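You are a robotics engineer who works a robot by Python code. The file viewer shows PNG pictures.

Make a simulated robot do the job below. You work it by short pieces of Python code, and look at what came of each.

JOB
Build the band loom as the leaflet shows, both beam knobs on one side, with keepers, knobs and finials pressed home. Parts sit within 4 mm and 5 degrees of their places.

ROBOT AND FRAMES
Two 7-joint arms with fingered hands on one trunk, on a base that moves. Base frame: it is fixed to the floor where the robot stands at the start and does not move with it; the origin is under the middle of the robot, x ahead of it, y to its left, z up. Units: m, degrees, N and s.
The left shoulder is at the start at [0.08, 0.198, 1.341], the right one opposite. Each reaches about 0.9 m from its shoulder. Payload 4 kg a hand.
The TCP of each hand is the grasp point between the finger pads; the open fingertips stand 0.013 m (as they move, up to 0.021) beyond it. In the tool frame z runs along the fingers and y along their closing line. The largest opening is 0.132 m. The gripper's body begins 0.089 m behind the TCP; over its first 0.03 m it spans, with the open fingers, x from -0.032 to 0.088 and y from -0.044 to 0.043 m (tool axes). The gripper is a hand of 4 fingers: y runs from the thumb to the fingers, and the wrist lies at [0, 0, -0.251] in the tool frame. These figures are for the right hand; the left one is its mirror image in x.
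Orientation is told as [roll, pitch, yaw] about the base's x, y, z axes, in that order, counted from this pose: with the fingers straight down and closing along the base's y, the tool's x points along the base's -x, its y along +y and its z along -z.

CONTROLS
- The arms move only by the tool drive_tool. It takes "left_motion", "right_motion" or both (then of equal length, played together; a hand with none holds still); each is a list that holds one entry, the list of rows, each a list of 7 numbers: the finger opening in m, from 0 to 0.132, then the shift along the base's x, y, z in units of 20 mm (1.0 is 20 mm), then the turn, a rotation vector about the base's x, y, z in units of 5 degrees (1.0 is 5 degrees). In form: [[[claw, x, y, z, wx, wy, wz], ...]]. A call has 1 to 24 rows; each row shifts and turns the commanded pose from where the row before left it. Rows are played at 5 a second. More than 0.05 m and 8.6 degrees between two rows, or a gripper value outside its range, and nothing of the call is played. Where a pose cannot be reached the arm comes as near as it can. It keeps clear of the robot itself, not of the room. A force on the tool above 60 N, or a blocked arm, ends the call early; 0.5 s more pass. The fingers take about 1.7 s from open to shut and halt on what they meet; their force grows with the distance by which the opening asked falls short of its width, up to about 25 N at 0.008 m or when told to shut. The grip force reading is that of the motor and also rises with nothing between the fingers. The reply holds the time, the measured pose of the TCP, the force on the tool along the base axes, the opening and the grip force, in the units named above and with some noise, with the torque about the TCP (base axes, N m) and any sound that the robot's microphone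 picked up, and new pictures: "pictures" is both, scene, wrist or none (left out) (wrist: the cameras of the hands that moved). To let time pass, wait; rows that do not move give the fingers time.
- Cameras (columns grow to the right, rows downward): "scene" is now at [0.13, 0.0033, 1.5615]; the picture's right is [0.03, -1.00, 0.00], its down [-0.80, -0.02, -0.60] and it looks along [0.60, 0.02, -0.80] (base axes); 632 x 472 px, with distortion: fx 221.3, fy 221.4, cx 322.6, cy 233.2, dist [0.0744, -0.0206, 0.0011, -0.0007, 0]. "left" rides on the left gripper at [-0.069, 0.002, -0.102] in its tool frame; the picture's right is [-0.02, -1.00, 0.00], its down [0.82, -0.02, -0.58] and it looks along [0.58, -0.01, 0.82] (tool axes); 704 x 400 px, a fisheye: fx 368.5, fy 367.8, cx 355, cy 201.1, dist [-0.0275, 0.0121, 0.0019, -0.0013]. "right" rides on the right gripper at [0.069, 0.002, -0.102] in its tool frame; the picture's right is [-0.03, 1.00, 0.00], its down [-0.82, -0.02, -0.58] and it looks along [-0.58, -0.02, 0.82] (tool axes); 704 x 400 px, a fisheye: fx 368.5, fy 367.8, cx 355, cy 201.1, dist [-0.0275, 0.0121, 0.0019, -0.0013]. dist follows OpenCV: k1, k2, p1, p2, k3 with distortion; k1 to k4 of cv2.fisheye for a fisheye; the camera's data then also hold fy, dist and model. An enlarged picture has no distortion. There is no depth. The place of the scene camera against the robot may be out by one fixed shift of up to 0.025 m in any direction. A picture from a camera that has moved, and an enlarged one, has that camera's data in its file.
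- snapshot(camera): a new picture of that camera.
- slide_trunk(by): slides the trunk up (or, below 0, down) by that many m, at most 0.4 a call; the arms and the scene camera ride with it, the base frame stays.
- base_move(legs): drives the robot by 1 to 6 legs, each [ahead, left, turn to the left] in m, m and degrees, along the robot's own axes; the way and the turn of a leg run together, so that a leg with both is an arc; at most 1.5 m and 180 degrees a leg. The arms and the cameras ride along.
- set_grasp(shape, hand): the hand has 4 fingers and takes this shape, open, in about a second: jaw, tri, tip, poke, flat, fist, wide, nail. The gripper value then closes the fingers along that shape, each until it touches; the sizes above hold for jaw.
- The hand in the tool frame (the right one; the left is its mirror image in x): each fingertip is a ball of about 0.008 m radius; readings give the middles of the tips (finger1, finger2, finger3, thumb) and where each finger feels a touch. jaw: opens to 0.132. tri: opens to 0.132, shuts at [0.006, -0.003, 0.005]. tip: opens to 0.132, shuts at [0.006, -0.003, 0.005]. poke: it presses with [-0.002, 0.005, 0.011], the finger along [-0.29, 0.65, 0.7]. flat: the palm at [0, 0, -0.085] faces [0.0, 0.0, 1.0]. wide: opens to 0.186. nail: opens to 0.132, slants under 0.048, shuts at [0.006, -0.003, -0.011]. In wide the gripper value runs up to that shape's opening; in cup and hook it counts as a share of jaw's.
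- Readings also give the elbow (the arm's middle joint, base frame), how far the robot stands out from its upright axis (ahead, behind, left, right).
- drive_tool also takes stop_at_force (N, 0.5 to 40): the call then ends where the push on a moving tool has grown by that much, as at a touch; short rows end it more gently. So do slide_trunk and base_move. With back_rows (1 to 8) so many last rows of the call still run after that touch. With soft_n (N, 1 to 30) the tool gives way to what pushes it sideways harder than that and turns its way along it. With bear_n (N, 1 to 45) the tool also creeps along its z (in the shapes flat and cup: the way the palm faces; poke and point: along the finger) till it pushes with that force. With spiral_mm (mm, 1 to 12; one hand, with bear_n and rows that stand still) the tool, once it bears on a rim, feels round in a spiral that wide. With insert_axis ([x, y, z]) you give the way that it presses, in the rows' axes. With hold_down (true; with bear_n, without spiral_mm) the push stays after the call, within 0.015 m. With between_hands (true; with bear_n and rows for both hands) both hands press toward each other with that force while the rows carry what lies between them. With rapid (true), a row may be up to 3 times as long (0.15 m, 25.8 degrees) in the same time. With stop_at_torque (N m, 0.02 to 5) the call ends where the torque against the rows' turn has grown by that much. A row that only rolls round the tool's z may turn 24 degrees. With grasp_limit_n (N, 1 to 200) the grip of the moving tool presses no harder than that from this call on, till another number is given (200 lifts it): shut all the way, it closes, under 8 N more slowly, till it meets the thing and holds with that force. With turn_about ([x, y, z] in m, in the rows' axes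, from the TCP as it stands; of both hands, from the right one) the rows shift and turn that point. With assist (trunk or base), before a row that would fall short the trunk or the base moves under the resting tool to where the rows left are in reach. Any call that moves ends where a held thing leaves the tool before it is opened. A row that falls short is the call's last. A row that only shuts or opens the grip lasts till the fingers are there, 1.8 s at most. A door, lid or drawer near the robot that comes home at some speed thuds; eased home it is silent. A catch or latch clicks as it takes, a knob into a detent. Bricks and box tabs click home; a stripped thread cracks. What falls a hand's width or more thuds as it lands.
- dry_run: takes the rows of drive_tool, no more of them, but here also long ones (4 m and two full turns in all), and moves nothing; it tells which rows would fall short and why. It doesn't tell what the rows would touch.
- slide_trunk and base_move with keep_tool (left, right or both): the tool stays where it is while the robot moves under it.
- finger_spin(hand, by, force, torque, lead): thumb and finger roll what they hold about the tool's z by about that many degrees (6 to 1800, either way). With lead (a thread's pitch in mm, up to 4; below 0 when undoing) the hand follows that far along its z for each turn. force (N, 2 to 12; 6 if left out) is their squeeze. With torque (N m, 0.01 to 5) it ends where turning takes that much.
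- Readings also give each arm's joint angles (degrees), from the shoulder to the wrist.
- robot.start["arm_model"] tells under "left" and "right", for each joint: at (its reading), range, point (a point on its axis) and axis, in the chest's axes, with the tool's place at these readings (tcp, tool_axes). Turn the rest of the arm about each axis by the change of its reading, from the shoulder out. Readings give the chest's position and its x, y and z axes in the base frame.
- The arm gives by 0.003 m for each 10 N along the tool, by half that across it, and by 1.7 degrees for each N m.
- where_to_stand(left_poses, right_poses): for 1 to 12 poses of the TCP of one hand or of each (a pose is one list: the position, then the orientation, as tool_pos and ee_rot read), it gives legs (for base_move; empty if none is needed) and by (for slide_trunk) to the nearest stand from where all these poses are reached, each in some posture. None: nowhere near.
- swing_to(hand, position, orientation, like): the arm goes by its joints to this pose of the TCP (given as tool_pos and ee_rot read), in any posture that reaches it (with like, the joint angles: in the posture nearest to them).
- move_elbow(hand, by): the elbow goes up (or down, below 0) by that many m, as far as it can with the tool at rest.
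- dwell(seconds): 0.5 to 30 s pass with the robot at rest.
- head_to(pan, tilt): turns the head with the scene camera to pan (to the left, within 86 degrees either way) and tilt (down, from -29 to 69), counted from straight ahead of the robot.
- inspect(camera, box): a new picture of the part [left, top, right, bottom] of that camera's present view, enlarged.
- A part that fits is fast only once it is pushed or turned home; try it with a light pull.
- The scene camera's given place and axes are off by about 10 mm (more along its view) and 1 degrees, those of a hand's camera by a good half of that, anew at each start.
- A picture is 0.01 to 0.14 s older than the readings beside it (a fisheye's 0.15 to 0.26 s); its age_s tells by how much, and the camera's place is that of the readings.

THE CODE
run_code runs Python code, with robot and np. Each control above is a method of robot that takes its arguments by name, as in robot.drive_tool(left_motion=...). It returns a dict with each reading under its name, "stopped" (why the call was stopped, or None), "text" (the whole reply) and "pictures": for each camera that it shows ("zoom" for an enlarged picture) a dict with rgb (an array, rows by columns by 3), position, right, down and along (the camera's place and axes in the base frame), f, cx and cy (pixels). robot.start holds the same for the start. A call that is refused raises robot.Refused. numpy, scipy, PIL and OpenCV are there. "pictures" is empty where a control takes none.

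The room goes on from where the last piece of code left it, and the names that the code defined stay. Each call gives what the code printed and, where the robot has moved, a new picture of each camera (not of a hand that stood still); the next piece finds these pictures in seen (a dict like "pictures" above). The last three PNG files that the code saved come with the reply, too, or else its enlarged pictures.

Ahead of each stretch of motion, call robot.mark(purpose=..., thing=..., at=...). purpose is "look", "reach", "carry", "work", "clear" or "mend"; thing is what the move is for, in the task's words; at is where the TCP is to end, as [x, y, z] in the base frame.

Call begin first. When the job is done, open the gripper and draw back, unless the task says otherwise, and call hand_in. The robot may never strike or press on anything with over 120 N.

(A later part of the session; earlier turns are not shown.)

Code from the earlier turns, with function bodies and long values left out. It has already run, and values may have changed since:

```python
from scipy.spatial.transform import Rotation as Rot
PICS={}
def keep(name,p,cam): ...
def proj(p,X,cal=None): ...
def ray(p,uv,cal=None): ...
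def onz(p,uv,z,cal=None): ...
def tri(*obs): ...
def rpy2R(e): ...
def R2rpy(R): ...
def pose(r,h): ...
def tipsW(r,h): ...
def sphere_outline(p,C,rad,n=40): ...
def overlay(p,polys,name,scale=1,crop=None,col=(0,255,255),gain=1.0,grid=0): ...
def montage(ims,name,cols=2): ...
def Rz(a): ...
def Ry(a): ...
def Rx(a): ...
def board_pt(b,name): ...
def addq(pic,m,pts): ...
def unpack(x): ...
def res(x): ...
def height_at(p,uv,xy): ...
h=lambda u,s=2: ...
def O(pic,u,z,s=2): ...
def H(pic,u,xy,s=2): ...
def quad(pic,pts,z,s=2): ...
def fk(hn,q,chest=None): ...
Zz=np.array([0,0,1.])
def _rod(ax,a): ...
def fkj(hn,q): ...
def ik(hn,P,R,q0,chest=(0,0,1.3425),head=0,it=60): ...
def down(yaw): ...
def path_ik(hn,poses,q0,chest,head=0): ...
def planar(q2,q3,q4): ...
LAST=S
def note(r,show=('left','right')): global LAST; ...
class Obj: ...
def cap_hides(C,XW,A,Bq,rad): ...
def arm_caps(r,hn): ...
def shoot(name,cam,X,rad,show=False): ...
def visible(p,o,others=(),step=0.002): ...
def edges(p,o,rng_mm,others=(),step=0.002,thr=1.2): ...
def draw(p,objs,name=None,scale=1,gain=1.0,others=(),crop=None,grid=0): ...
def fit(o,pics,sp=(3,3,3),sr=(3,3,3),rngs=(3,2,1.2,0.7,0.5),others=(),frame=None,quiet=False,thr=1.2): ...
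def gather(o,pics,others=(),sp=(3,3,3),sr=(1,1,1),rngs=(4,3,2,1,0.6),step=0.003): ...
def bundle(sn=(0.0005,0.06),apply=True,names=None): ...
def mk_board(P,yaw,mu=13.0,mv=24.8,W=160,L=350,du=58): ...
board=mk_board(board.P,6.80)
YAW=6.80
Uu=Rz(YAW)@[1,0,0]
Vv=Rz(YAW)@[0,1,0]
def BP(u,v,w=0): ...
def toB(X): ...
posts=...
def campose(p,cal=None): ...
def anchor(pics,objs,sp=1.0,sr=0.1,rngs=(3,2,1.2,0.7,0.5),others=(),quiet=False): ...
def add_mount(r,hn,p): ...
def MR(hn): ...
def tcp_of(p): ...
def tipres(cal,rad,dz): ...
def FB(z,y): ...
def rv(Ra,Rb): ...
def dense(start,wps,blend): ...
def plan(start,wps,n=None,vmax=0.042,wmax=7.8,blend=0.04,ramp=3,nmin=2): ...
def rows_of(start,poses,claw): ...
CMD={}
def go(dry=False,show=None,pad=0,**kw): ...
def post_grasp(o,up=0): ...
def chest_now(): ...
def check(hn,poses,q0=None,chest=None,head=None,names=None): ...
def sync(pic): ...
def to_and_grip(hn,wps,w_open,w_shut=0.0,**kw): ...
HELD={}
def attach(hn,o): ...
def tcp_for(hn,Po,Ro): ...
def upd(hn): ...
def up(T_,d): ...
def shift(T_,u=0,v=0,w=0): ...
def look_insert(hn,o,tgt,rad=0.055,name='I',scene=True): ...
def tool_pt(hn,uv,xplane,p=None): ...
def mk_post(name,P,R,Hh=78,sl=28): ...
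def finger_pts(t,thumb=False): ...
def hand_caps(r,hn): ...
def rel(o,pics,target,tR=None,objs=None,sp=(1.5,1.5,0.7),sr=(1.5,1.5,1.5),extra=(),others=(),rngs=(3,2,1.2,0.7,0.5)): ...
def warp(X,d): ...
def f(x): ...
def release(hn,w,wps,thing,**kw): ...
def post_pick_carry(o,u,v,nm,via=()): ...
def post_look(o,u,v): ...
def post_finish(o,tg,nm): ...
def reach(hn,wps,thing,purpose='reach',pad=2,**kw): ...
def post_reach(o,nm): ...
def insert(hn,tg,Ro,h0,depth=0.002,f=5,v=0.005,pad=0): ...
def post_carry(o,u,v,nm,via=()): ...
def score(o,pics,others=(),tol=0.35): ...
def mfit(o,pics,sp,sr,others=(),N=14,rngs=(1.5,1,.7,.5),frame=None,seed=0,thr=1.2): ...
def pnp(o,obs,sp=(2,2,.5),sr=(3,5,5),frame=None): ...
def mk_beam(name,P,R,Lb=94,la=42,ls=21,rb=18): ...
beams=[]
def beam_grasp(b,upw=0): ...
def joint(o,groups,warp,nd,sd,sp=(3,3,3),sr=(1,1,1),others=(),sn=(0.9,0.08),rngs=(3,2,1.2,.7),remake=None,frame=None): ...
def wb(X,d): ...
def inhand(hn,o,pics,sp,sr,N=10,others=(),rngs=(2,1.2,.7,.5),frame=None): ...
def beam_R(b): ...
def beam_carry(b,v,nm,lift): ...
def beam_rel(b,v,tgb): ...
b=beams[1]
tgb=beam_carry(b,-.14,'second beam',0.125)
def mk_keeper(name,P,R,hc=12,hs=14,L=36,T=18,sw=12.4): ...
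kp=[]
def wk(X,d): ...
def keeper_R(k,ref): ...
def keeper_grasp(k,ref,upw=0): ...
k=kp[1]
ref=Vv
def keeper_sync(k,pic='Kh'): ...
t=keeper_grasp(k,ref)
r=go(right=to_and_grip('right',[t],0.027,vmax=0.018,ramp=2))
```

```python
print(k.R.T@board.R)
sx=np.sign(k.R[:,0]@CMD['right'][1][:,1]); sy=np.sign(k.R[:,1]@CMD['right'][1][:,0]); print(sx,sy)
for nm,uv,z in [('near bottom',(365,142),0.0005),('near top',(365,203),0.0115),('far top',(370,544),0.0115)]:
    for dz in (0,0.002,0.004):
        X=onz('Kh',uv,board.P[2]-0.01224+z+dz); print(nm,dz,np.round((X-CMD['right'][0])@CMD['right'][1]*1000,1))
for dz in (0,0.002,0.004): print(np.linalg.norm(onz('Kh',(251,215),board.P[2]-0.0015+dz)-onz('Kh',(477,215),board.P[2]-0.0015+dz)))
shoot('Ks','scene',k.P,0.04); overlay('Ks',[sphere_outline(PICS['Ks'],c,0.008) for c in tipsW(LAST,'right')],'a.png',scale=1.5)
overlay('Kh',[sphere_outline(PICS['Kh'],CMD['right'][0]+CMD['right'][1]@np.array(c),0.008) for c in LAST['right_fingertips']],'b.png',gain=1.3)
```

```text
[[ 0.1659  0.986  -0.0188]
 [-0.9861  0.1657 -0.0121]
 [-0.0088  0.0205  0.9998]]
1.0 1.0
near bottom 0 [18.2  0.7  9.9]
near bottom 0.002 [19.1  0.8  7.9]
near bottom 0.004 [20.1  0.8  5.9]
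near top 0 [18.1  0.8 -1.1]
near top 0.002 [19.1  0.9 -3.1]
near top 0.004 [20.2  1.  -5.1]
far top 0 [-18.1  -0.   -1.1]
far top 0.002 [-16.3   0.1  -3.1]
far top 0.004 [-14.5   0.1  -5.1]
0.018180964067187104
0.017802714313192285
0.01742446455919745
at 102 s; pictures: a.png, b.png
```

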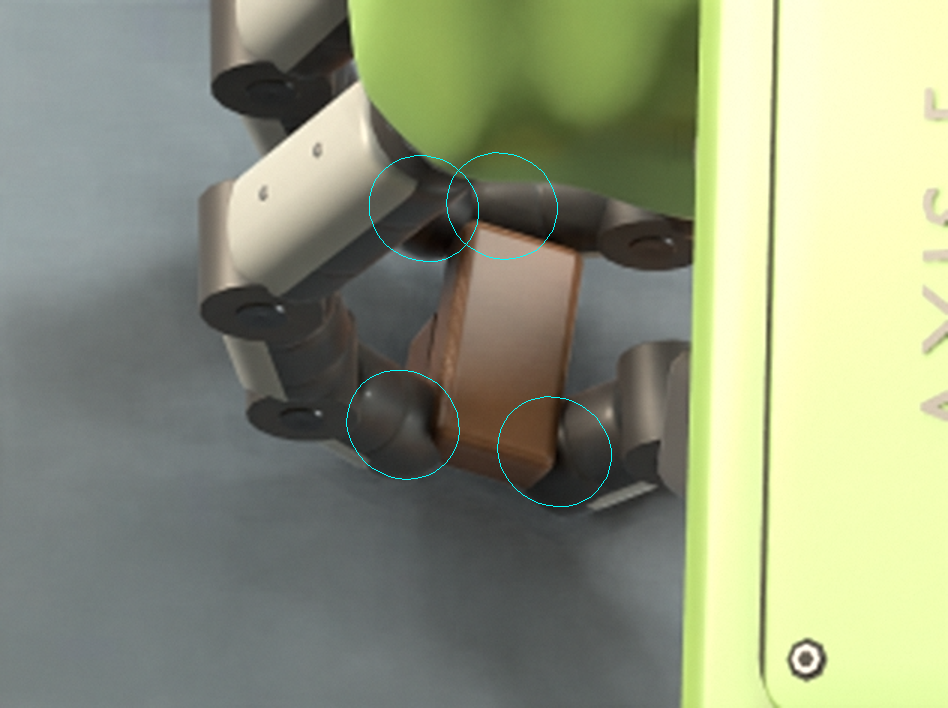

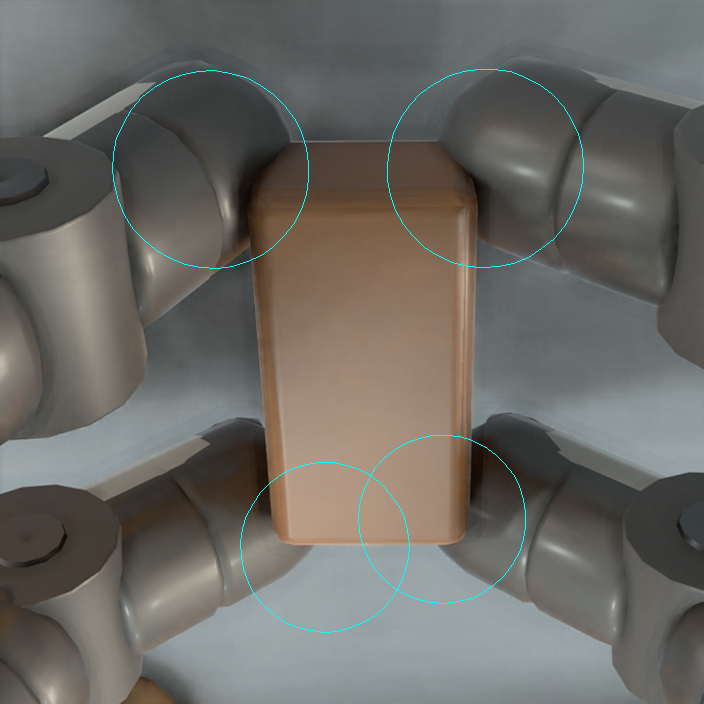

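```python
r=note(robot.dwell(seconds=0.5),('right',)); print(r['right_fingertips'])
shoot('Kh','right',k.P+Zz*0.003,0.033); overlay('Kh',[sphere_outline(PICS['Kh'],CMD['right'][0]+CMD['right'][1]@np.array(c),0.008) for c in LAST['right_fingertips']],'b.png',gain=1.3,grid=50)
```

```text
t=102.0 stopped=None
 right: P=[0.6572, -0.1963, 0.9084] rot=[-0.1, 0.1, -2.3] F=[-0.1, 0.8, 0.0] T=[-0.01, 0.0, 0.0] w=0.0117 g=20.4 q=[10.0, -2.7, 30.1, 75.5, 133.5, 129.1, 42.5]
  left_mean force: [0.17, 0.25, -0.17]
  right_mean force: [-0.25, -0.16, 0.15]
  right_touch: [[0.0188, 0.0082, 0.0034], None, None, [0.0182, -0.0106, 0.004]]
[[0.018, 0.0095, 0.003], [-0.0172, 0.0069, 0.0013], [-0.0183, -0.0042, 0.0009], [0.0191, -0.0115, 0.0039]]
at 102 s; pictures: scene, b.png
```

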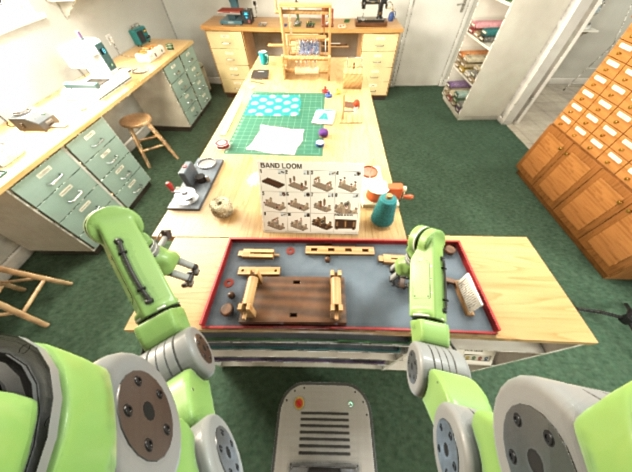

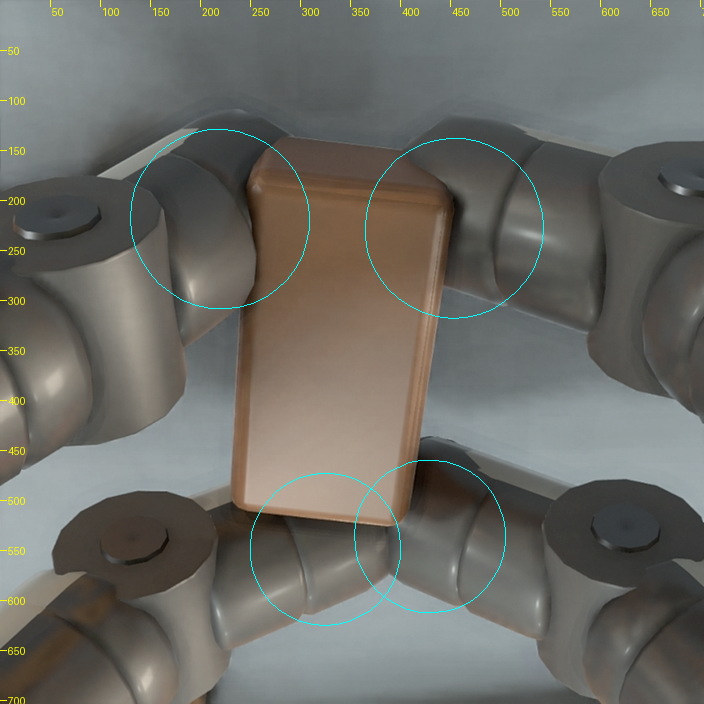

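```python
def lean_R(R,deg): return R@Rot.from_euler('y',-deg,degrees=True).as_matrix()
print(lean_R(FB((0,0,-1),(-1,0,0)),20)[:,2]@board.R)
def keeper_grasp(k,ref,upw=0,lean=20):
    R=lean_R(keeper_R(k,ref),lean); return (k.P+Zz*(0.0065+upw)-R@np.array([0.018,0,0.0045]),R)
HELD.pop('right',None); k.R=Rz(-8.8+YAW-90); k.P=BP(0.0675,-0.3816,-0.01224)
t=keeper_grasp(k,ref,0.012); robot.mark(purpose='mend',thing='first keeper',at=list(map(float,t[0])))
ps=plan(CMD['right'],[(CMD['right'][0]+Zz*0.012,CMD['right'][1]),t],blend=0.01,vmax=0.012,wmax=5,ramp=1)
r=go(right=dict(poses=[CMD['right']]+ps,claw=0.032),pad=2)
shoot('Kh','right',k.P+Zz*0.003,0.033); draw('Kh',[k],'a.png',gain=1.3,grid=50)
```

```text
[ 0.      0.342  -0.9397]
t=104.9 stopped=None
 right: P=[0.6714, -0.1965, 0.9275] rot=[-0.1, -19.9, -2.2] F=[-0.6, 0.1, 1.4] T=[0.0, 0.02, -0.02] w=0.0307 g=0.0 q=[10.1, -13.7, 26.4, 94.4, 147.0, 105.6, 55.4]
  left_mean force: [-0.21, 0.1, 0.04]
  right_mean force: [-0.28, 0.51, 0.63]
  right_touch: [None, None, None, [0.023, -0.028, 0.0102]]
  right joints allow a turn about the tool's z of: [110.0, -230.0]
  right in board mm [  83.8 -383.    15.4] minus aim mm [ 1.2  1.  -1.3] deg [-0.08  0.11 -0.23]
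at 105 s; pictures: scene, right, a.png
```

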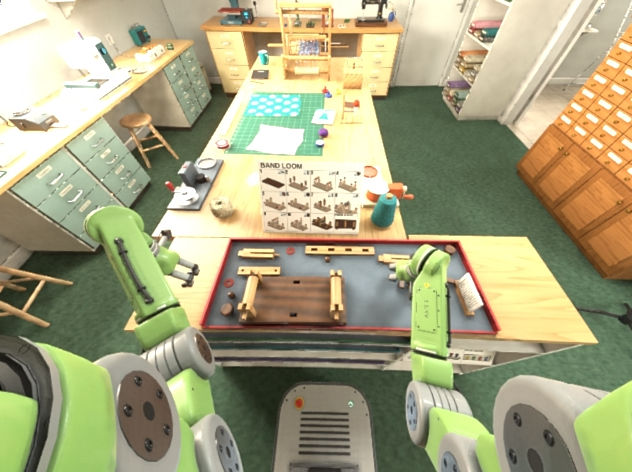

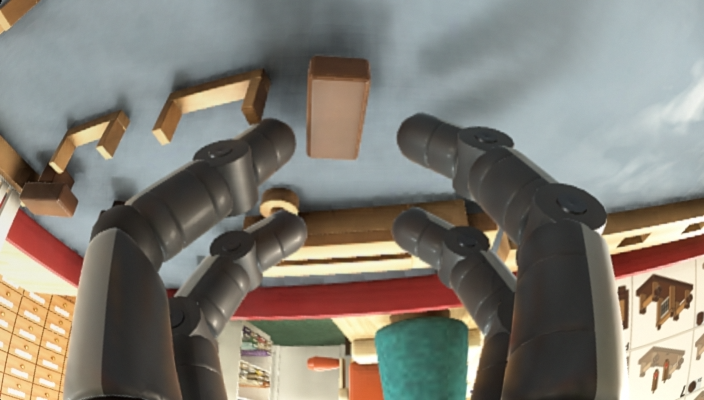

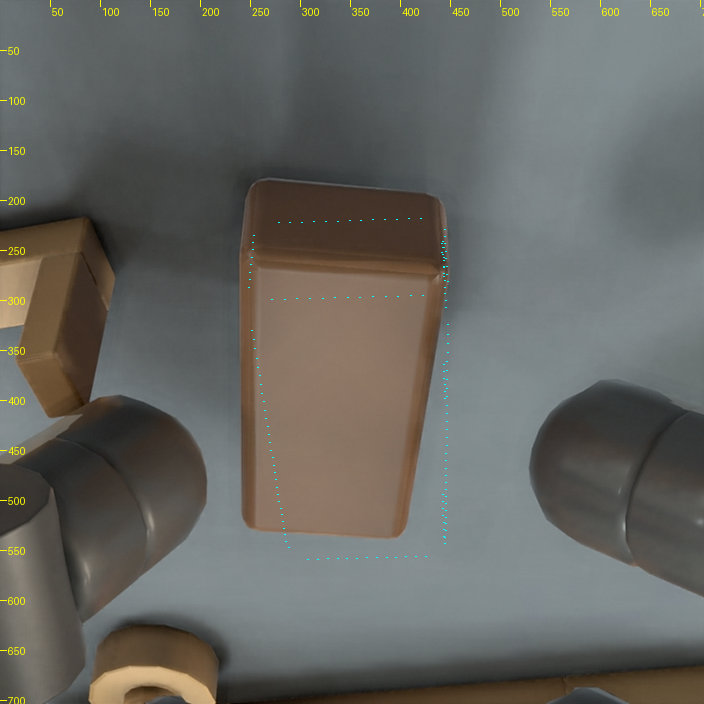

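```python
k.R=Rz(-8.8+YAW+90); sy=1
# local x = +v side (right in the picture), local y = toward the robot
pnp(k,[('Kh',(-8.6,17.4,11.4),(242,254)),('Kh',(8.6,17.4,11.4),(445,270)),('Kh',(-8.6,-17.4,11.4),(243,529)),('Kh',(8.6,-17.4,11.4),(404,537))],sp=(5,5,.5),sr=(0,0,10))
fit(k,['Kh'],(.5,.5,.3),(0,0,1.5),rngs=(1,.6)); print(toB(k.P),np.degrees(np.arctan2(*(k.R[:,1]@board.R)[[1,0]]))); draw('Kh',[k],'a.png',gain=1.3)
CMD['right']=tcp_of('Kh')
def keeper_grasp(k,ref,upw=0,lean=20,axis=1):
    y=k.R[:,axis].copy(); y[2]=0; y/=np.linalg.norm(y); y*=np.sign(y@ref); R=lean_R(np.stack([np.cross(y,-Zz),y,-Zz],1),lean); return (k.P+Zz*(0.0065+upw)-R@np.array([0.018,0,0.0045]),R)
ref=-Uu; t=keeper_grasp(k,ref,0.025); print(R2rpy(t[1]))
robot.mark(purpose='mend',thing='first keeper',at=list(map(float,t[0])))
r=go(right=dict(wps=[up(CMD['right'],0.018),t],blend=0.01,claw=[0.032,0.032,0.048],ramp=2),pad=2)
shoot('Kh','right',k.P+Zz*0.003,0.035); keeper_sync(k); draw('Kh',[k],'b.png',gain=1.3)
```

```text
pnp moved mm [-4.52 -1.5   0.57] deg [ 0.    0.   -7.25] res [ 0.6 -0.3 -0.8 -0.3  2.2 -0.4 -1.9  0.9]
k2: P=[ 0.6507 -0.1991  0.9004] moved mm [-0.02 -0.04 -0.05] deg [ 0.    0.   -0.12] sd [0.22 0.09 0.25] [0.   0.   0.38] n=70 med=0.07
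[ 0.063  -0.3831 -0.0117] 163.8251606246183
[  0.     -20.      80.6352]
t=108.0 stopped=None
 right: P=[0.6546, -0.1836, 0.9388] rot=[0.1, -20.1, 80.9] F=[-0.4, 0.4, -0.6] T=[-0.01, -0.02, 0.03] w=0.0472 g=0.1 q=[20.5, -6.0, 36.6, 75.1, 150.3, 135.4, -49.7]
  left_mean force: [0.05, -0.02, -0.13]
  right_mean force: [0.29, -0.31, -0.04]
  right joints allow a turn about the tool's z of: [220.0, -120.0]
  right in board mm [  68.7 -368.2   26.7] minus aim mm [ 1.4  0.2 -3.5] deg [0.12 0.06 0.3 ]
anchor ('right', 108.0) board axes mm [ 0.04 -0.16  0.16] deg [-0.   -0.01  0.  ] n 92 med 0.05
k2: P=[ 0.6507 -0.1991  0.9004] moved mm [ 0.    0.01 -0.03] deg [-0.   -0.   -0.02] sd [0.1  0.19 0.23] [0.   0.   0.47] n=93 med=0.06
 sync right true-cmd mm [ 1.48 -0.59 -2.7 ] deg [0.11 0.2  0.28]
at 108 s; pictures: scene, right, a.png, b.png
```

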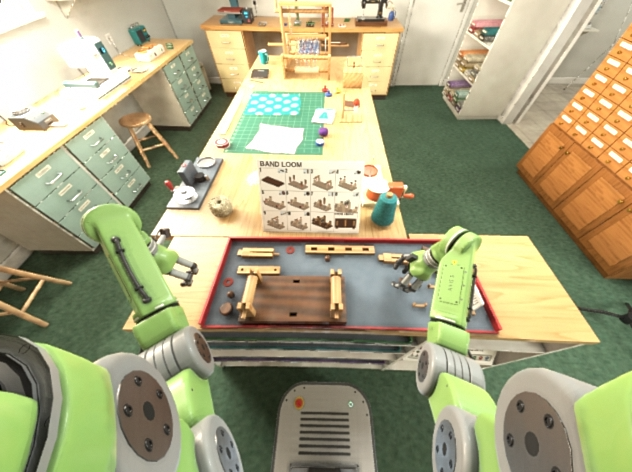

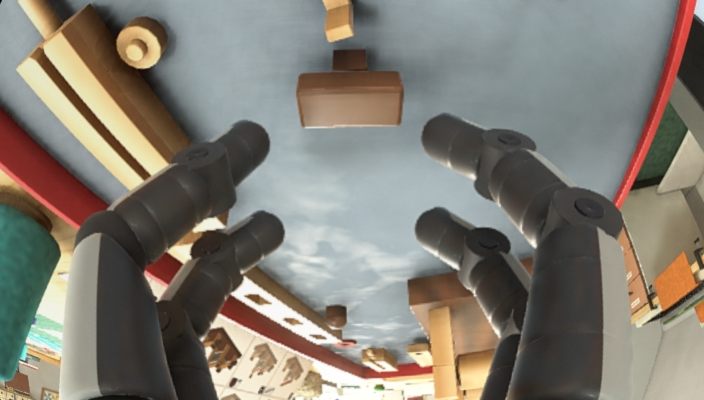

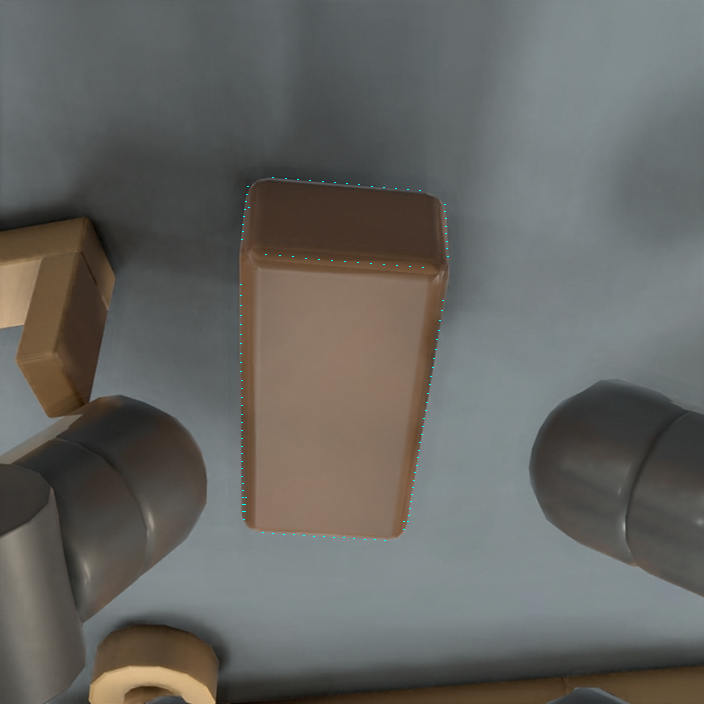

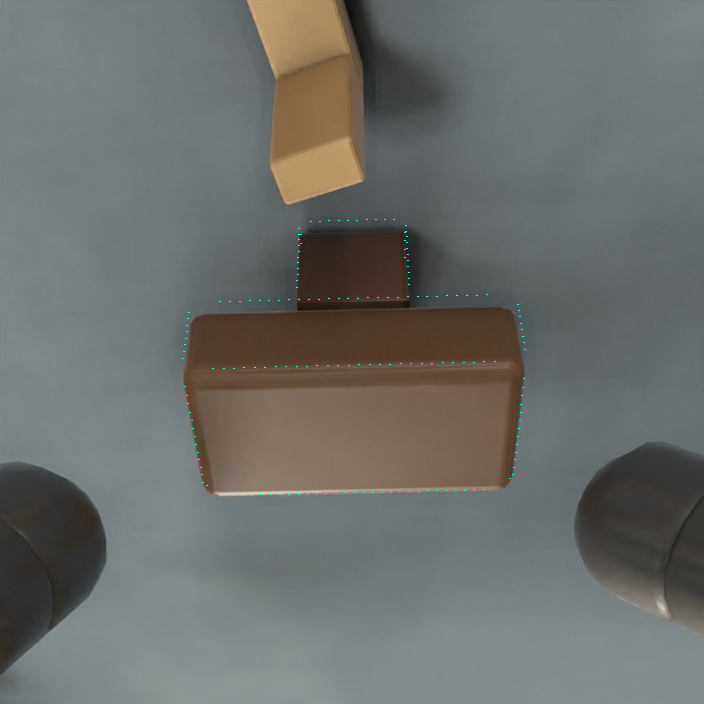

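```python
for q in kp:
    m_=mk_keeper('k',0*Zz,np.eye(3),12,14,35.8,17.6,12.0); q.boxes,q.segs=m_.boxes,m_.segs
k.P=k.P+k.R[:,0]*0.0007
t=keeper_grasp(k,ref); robot.mark(purpose='reach',thing='first keeper',at=list(map(float,t[0])))
r=go(right=to_and_grip('right',[t],0.048,vmax=0.014,ramp=1),grasp_limit_n=8,pad=1); print(r['right_fingertips'])
shoot('Kh','right',k.P+Zz*0.0,0.033); inhand('right',k,['Kh'],(1,1,1),(2,2,2),N=8); draw('Kh',[k],'a.png',gain=1.3)
```

```text
t=110.5 stopped=None
 right: P=[0.6538, -0.1836, 0.9161] rot=[-0.2, -20.1, 80.6] F=[-0.5, -0.9, -0.5] T=[-0.04, 0.03, -0.02] w=0.0264 g=0.2 q=[20.5, -5.5, 32.7, 76.6, 153.0, 131.1, -47.0]
  left_mean force: [0.17, 0.06, 0.1]
  right_mean force: [-0.3, 0.0, -0.13]
  right_touch: [[0.0191, 0.0172, 0.0049], None, None, [0.0184, -0.0193, 0.0052]]
  right joints allow a turn about the tool's z of: [220.0, -130.0]
  right in board mm [  67.9 -368.1    4. ] minus aim mm [ 0.5 -0.4 -1.2] deg [ 0.04 -0.21 -0.08]
[[0.0185, 0.0256, 0.0055], [-0.0175, 0.0128, 0.0042], [-0.0177, -0.013, 0.0051], [0.0192, -0.0259, 0.0055]]
   score 0.74 mm [ 0.17 -0.88  1.65] deg [2.63 0.18 0.39]
   score 0.722 mm [ 0.45 -0.1   1.09] deg [-4.55  2.27 -0.09]
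   score 0.721 mm [ 0.21 -0.81  1.53] deg [2.46 0.26 0.24]
 in hand mm [20.41 -0.41  8.79]
at 110 s; pictures: scene, right, a.png
```

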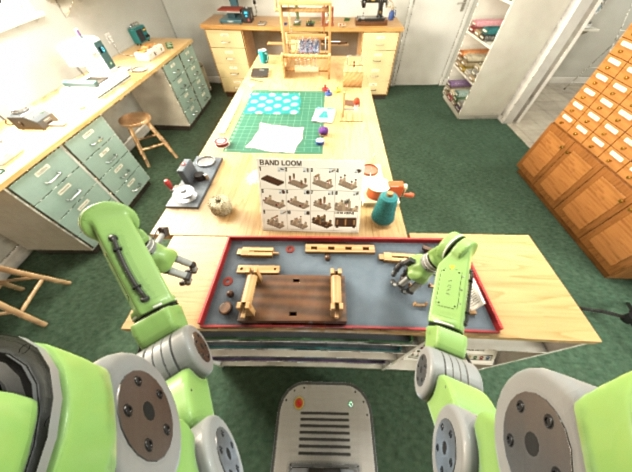

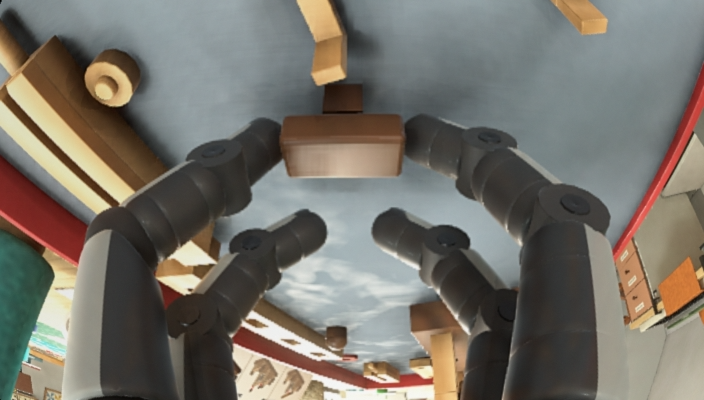

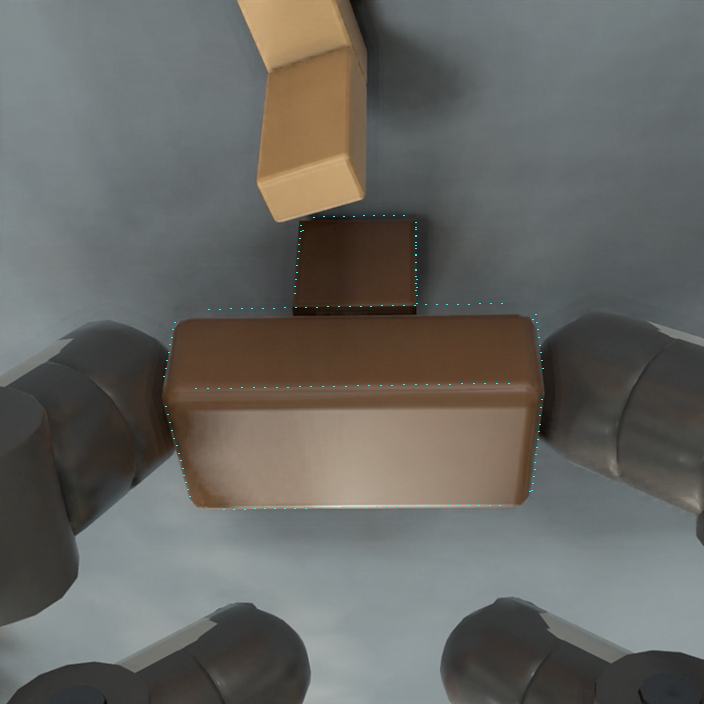

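```python
r=go(right=dict(poses=[CMD['right']]*5,claw=0.0),grasp_limit_n=8); print(r['right_fingertips'])
def mk_keeper(name,P,R,hc=12,hs=14,L=36,T=18,sw=12.0,e=0.6,Ts=17.4):
    o=Obj(name,P,R); o.box((-T/2+e+.2,-L/2+e+.2,e+.2),(T/2-e-.2,L/2-e-.2,hc-e-.2),edges=False); o.box((-Ts/2,-sw/2,-hs),(Ts/2,sw/2,0),edges=False)
    for a in(-1,1):
        for z in(e,hc-e): o.seg((a*(T/2-e),-L/2+2,z),(a*(T/2-e),L/2-2,z)); o.seg((-T/2+2,a*(L/2-e*.5),z),(T/2-2,a*(L/2-e*.5),z))
        o.seg((a*Ts/2,-sw/2,-hs),(a*Ts/2,sw/2,-hs)); o.seg((-Ts/2,a*sw/2,-hs),(Ts/2,a*sw/2,-hs))
        for c in(-1,1): o.seg((a*(T/2-e),c*(L/2-e*.5),2),(a*(T/2-e),c*(L/2-e*.5),hc-2)); o.seg((a*Ts/2,c*sw/2,-hs),(a*Ts/2,c*sw/2,0))
    return o
for q in kp:
    m_=mk_keeper('k',0*Zz,np.eye(3)); q.boxes,q.segs=m_.boxes,m_.segs
k.R=Rz(np.degrees(np.arctan2(k.R[1,0],k.R[0,0]))); k.P[2]=board.P[2]-0.0112
shoot('Kh','right',k.P+Zz*0.0,0.033); inhand('right',k,['Kh'],(1,1,1),(2,2,2),N=8); draw('Kh',[k],'a.png',gain=1.3,grid=50)
```

```text
t=112.2 stopped=None
 right: P=[0.6516, -0.1825, 0.9158] rot=[-0.2, -20.1, 80.5] F=[0.5, -0.4, 0.2] T=[-0.01, -0.01, -0.03] w=0.0231 g=7.7 q=[20.3, -5.6, 32.7, 76.7, 153.0, 131.2, -46.8]
  left_mean force: [0.15, 0.01, -0.13]
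  right_mean force: [0.16, 0.13, -0.07]
  right_touch: [[0.0175, 0.0177, 0.0044], None, None, [0.018, -0.0197, 0.0051]]
  right joints allow a turn about the tool's z of: [220.0, -130.0]
  right in board mm [  65.8 -366.7    3.7] minus aim mm [-1.6  1.  -1.5] deg [ 0.04 -0.21 -0.18]
[[0.0182, 0.0229, 0.0049], [-0.018, 0.0064, 0.0041], [-0.0174, -0.0057, 0.0045], [0.0187, -0.0259, 0.0049]]
   score 0.686 mm [0.66 0.32 1.52] deg [ 2.96 -0.45  0.21]
   score 0.683 mm [0.69 0.42 1.44] deg [ 3.09 -0.49  0.22]
   score 0.665 mm [0.54 0.16 1.72] deg [ 3.23 -0.26  0.83]
 in hand mm [19.81 -0.95  8.57]
at 112 s; pictures: scene, right, a.png
```

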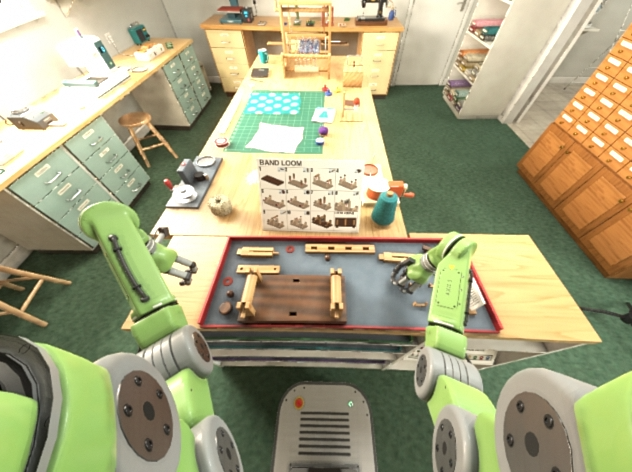

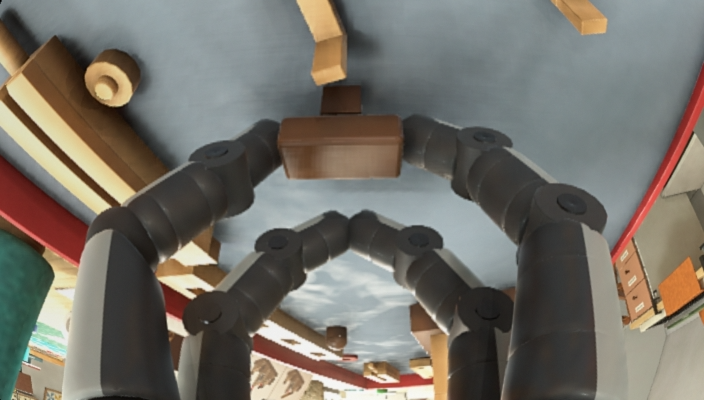

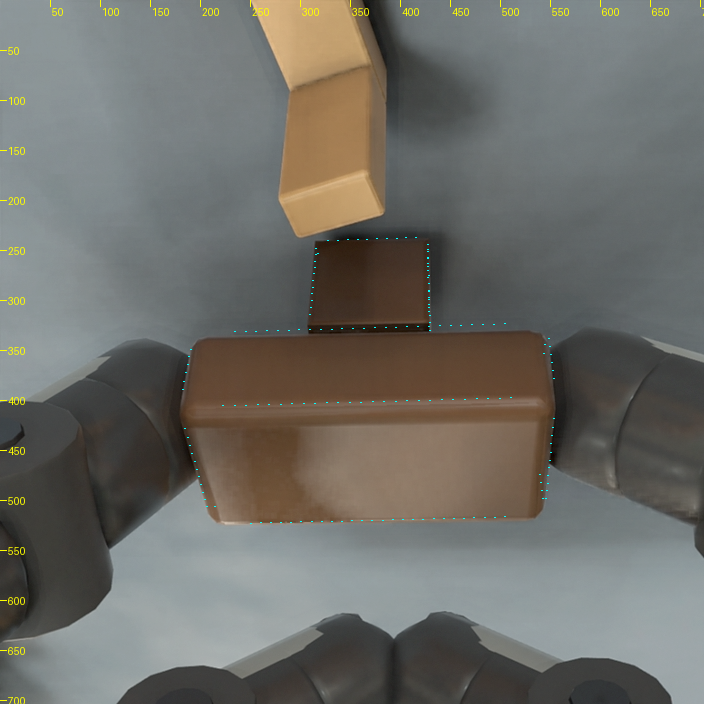

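```python
_samples0=Obj.samples
def _samples(s,C,step=0.002):
    X,Tn=_samples0(s,C,step) if (s.segs or s.circ or s.sil) else (np.zeros((0,3)),np.zeros((0,3))); X=[X];Tn=[Tn]; c=(C-s.P)@s.R
    for A,Bq,r_,n1,n2 in getattr(s,'rods',[]):
        L=np.linalg.norm(Bq-A); t=(Bq-A)/L; d=c-(A+Bq)/2; d-=t*(d@t); d/=np.linalg.norm(d); n=np.cross(t,d)
        for sg in(1,-1):
            if sg*n@n1>=0 and sg*n@n2>=0:
                m=max(int(L/step),2); X.append(A+np.outer((np.arange(m)+.5)/m,Bq-A)+sg*n*r_); Tn.append(np.tile(t,(m,1)))
    return np.vstack(X),np.vstack(Tn)
Obj.samples=_samples
def rbox(o,lo,hi,r_):
    lo=np.array(lo,float)+r_; hi=np.array(hi,float)-r_; o.rods=getattr(o,'rods',[]); o.box(lo-r_*0.5,hi+r_*0.5,edges=False); I=np.eye(3)
    for a in range(3):
        b_,c=(a+1)%3,(a+2)%3
        for x,sx in((lo[b_],-1),(hi[b_],1)):
            for y,sy in((lo[c],-1),(hi[c],1)):
                A=np.zeros(3);Bq=np.zeros(3);A[a]=lo[a];Bq[a]=hi[a];A[b_]=Bq[b_]=x;A[c]=Bq[c]=y; o.rods.append((A/1000,Bq/1000,r_/1000,sx*I[b_],sy*I[c]))
def mk_keeper(name,P,R,hc=12,hs=14,L=36,T=18,sw=12.0,r_=1.5,Ts=17.4):
    o=Obj(name,P,R); rbox(o,(-T/2,-L/2,0),(T/2,L/2,hc),r_); rbox(o,(-Ts/2,-sw/2,-hs),(Ts/2,sw/2,0.5),0.2); return o
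best=[]
for hc in(11,12,13):
  for hs in(13,14,15):
    for Ts in(16.4,18):
        q=mk_keeper('k',k.P,Rz(np.degrees(np.arctan2(k.R[1,0],k.R[0,0]))),hc=hc,hs=hs,Ts=Ts); fit(q,['Kh'],(1,1,1.5),(0,0,1.5),rngs=(1.5,1,.6,.4),quiet=True); best.append((round(score(q,['Kh'],tol=0.25),3),hc,hs,Ts,np.round(toB(q.P)*1000,1)))
best.sort(key=lambda a:-a[0]); print(*best[:5],sep='\n')
_,hc,hs,Ts,_=best[0]
for q in kp:
    m_=mk_keeper('k',0*Zz,np.eye(3),hc=hc,hs=hs,Ts=Ts); q.boxes,q.segs,q.rods=m_.boxes,m_.segs,m_.rods
k.R=Rz(np.degrees(np.arctan2(k.R[1,0],k.R[0,0]))); fit(k,['Kh'],(1,1,1.5),(0.3,0.3,1.5),rngs=(1.5,1,.6,.4)); attach('right',k); draw('Kh',[k],'a.png',gain=1.3)
def keeper_place_R(k,ydir):
    """level keeper with its length along v, so that the tool's y points near ydir"""
    return max((board.R@Rz(a) for a in(0,180)),key=lambda R:tcp_for('right',k.P,R)[1][:,1]@ydir)
Rk=keeper_place_R(k,Vv); tg=BP(.058,.14,.078); t=tcp_for('right',tg+Zz*0.021,Rk); print(R2rpy(t[1]))
go(dry=True,right=dict(wps=[up(CMD['right'],0.13),up(t,0.02),t,up(t,-0.021)],blend=[0.07,0.03,0.001]))
```

```text
(np.float64(0.774), 11, 14, 18, array([  64.2, -382.8,   -9.2]))
(np.float64(0.769), 11, 15, 16.4, array([  64.2, -382.9,   -9.1]))
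(np.float64(0.749), 11, 15, 18, array([  64.2, -382.8,   -9.2]))
(np.float64(0.719), 11, 13, 18, array([  64.2, -382.8,   -9.2]))
(np.float64(0.713), 11, 14, 16.4, array([  64.2, -382.9,   -9.1]))
k2: P=[ 0.6519 -0.1987  0.9029] moved mm [0.2  0.22 0.51] deg [ 0.03  0.07 -0.7 ] sd [0.13 0.3  0.32] [0.28 0.28 0.57] n=68 med=0.05
 in hand mm [19.39 -1.08  8.18]
[ -0.08   -19.9914   6.9667]
right rows 19 worst 0.1 end q [-55.  40.   2.  64. 125. 116. 103.]
every row is in reach
right fingertips at the last pose, as now bent (base frame): [[0.581, 0.345, 0.994], [0.616, 0.332, 1.007], [0.618, 0.32, 1.007], [0.586, 0.297, 0.994]]
at 112 s; pictures: scene, a.png
```

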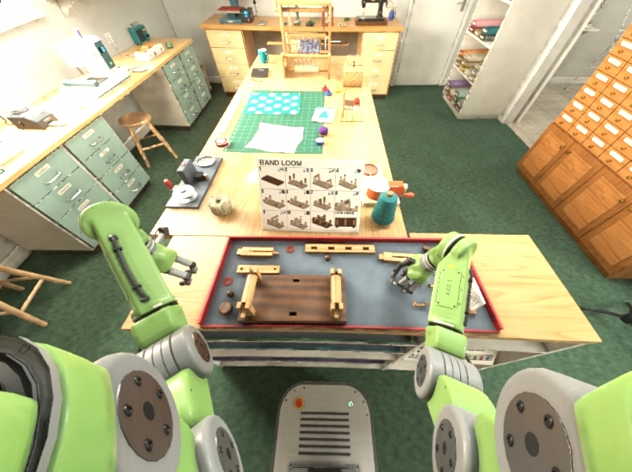

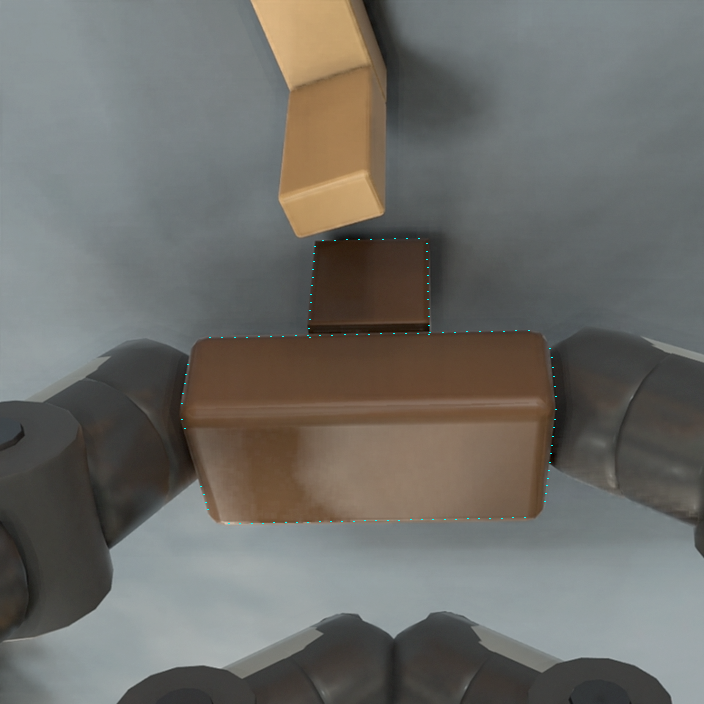

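```python
def keeper_look(k,u,v):
    tg=BP(u,v,.078); shoot('Kh','right',tg+Zz*0.012,0.038); shoot('Kh2','right',BP(u,v,0.03),0.08)
    anchor(['Kh','Kh2'],[board]+posts,others=beams+kp,rngs=(3,2,1.2,.7,.5)); sync('Kh'); upd('right')
    mfit(k,['Kh'],(.7,.7,.7),(1,1.5,1),others=posts,N=5,rngs=(1.5,1,.6,.4)); attach('right',k)
    print(' offset',np.round((k.P-tg)@board.R*1000,2),'deg',np.round(np.degrees(rv(keeper_place_R(k,CMD['right'][1][:,1]),k.R))@board.R,2))
    montage([draw(p,[k,board]+posts,others=beams+kp,gain=1.2) for p in('Kh','Kh2')],'a.png')
def keeper_carry(k,u,v,nm,ydir=None,lift=0.13):
    Rk=keeper_place_R(k,Vv if ydir is None else ydir); tg=BP(u,v,.078); t=tcp_for('right',tg+Zz*0.021,Rk)
    robot.mark(purpose='carry',thing=nm,at=list(map(float,t[0]-Zz*0.021)))
    r=go(right=dict(wps=[up(CMD['right'],lift),up(t,0.022),t],blend=[0.07,0.03],vmax=0.044),pad=2); upd('right'); keeper_look(k,u,v); return tg,Rk
tg,Rk=keeper_carry(k,.058,.14,'first keeper')
```

```text
t=117.1 stopped=None
 right: P=[0.5987, 0.3243, 1.0265] rot=[-0.1, -19.9, 6.9] F=[0.2, 0.1, -0.6] T=[-0.01, -0.01, 0.04] w=0.0231 g=8.1 q=[-55.0, 36.3, 13.3, 60.1, 122.5, 120.4, 99.7]
  left_mean force: [-0.02, -0.22, -0.08]
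  right_mean force: [0.08, -0.08, -0.04]
  right_touch: [[0.0183, 0.0166, 0.005], None, None, [0.019, -0.0194, 0.0045]]
  right joints allow a turn about the tool's z of: [70.0, -290.0]
  right in board mm [ 73.4 142.8 114.4] minus aim mm [-0.   1.6  1.1] deg [-0.02  0.09 -0.07]
anchor ('right', 117.1) board axes mm [ 0.66  0.94 -1.03] deg [-0.04 -0.15  0.16] n 346 med 0.07
 sync right true-cmd mm [-0.55  2.14  0.16] deg [-0.   -0.12  0.09]
   score 0.89 mm [ 0.05 -0.06 -0.08] deg [ 0.35 -0.28  0.32]
   score 0.886 mm [ 0.09 -0.04 -0.12] deg [ 0.63 -0.52  0.59]
   score 0.849 mm [ 0.24 -0.1  -0.26] deg [-0.16 -0.54 -0.12]
 in hand mm [19.37 -1.14  8.27]
 offset [-0.47  2.06 21.06] deg [ 0.35 -0.4   0.41]
at 117 s; pictures: scene, right, a.png
```

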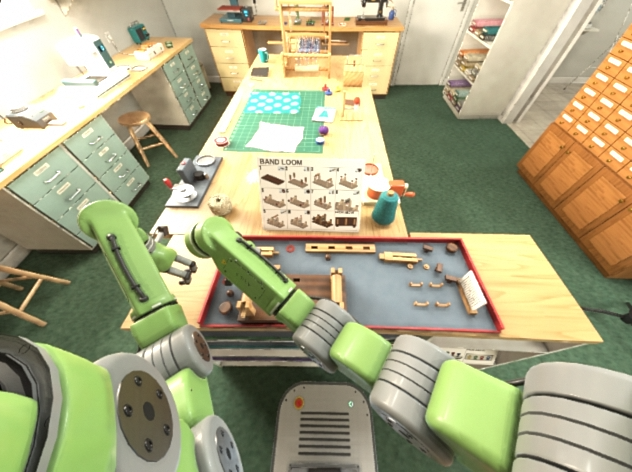

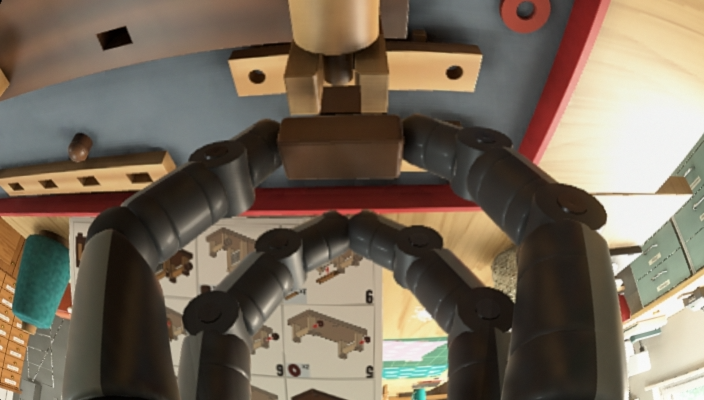

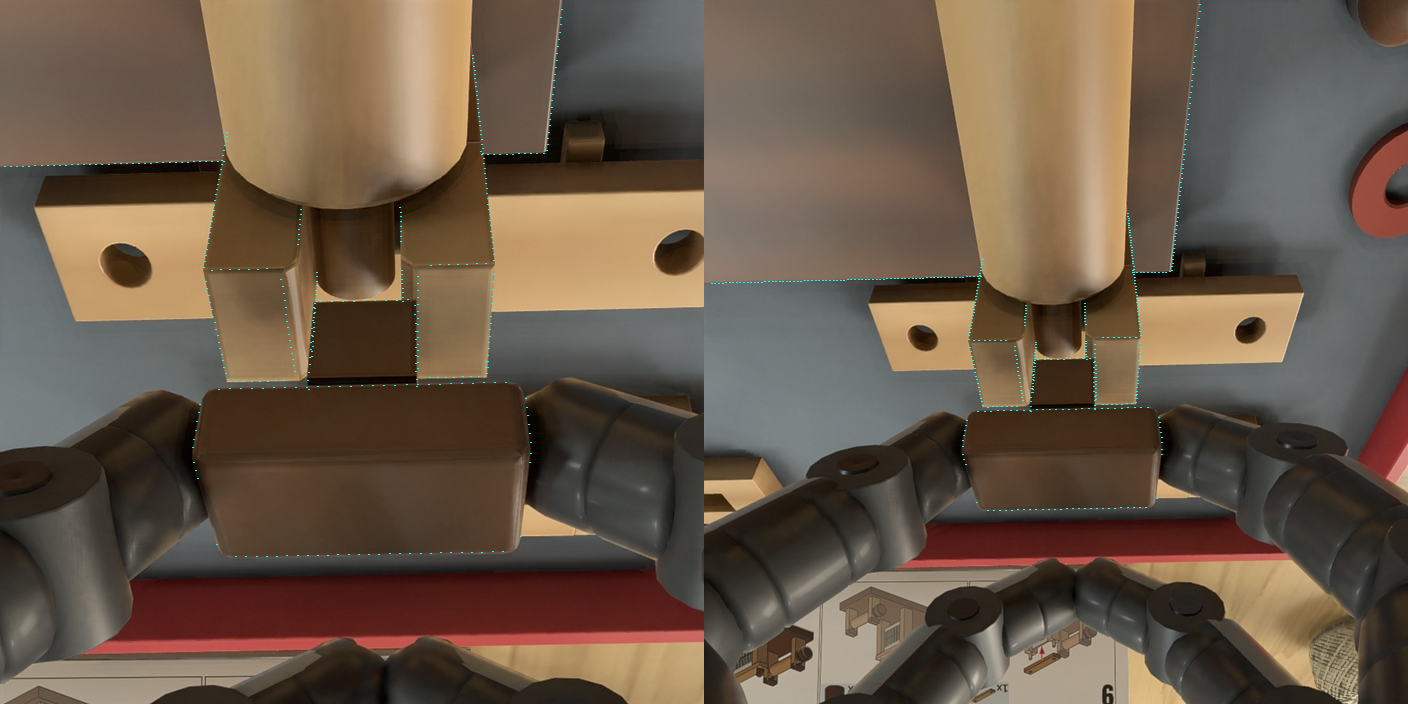

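```python
r=insert('right',tg,Rk,0.017,depth=0.002,f=6,v=0.004,pad=1); print([l for l in r['text'].split('\n') if 'sound' in l or 'click' in l])
r=note(robot.dwell(seconds=0.5),('right',)); keeper_look(k,.058,.14)
```

```text
t=119.2 stopped=None
 right: P=[0.5992, 0.3212, 1.0049] rot=[-0.5, -19.6, 6.7] F=[0.8, -0.4, 3.5] T=[-0.03, 0.05, -0.01] w=0.0234 g=7.7 q=[-54.8, 37.1, 10.9, 58.4, 124.7, 116.6, 102.8]
  right_touch: [[0.0181, 0.0175, 0.0044], None, None, [0.0182, -0.0192, 0.005]]
  right joints allow a turn about the tool's z of: [70.0, -290.0]
  heard: snap
  right in board mm [ 73.5 139.6  92.8] minus aim mm [ 0.1 -1.6  2.5] deg [-0.04  0.11 -0.09]
 left to go mm [ 0.1 -1.6  0.5]
[]
t=119.7 stopped=None
 right: P=[0.5992, 0.3212, 1.0049] rot=[-0.5, -19.6, 6.7] F=[0.0, 0.0, 2.8] T=[0.01, 0.06, 0.0] w=0.0234 g=8.4 q=[-54.8, 37.1, 10.9, 58.3, 124.7, 116.7, 102.8]
  left_mean force: [0.54, -0.34, -0.05]
  right_mean force: [0.43, 0.2, 3.49]
  right_touch: [[0.0185, 0.0181, 0.0053], None, None, [0.0182, -0.0187, 0.0051]]
anchor ('right', 119.7) board axes mm [-0.6   0.83 -1.02] deg [-0.12  0.04  0.04] n 255 med 0.05
 sync right true-cmd mm [ 0.04 -0.32  1.65] deg [-0.23  0.27 -0.13]
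   score 0.727 mm [0.03 0.3  0.68] deg [ 0.08 -0.59  0.28]
   score 0.721 mm [0.34 0.26 0.46] deg [ 0.52 -1.43  0.62]
   score 0.678 mm [0.5  0.19 0.33] deg [-0.59 -1.65 -0.17]
 in hand mm [19.12 -0.85  7.64]
 offset [ 0.   -0.03  0.41] deg [-0.15 -0.32  0.14]
at 120 s; pictures: scene, right, a.png
```

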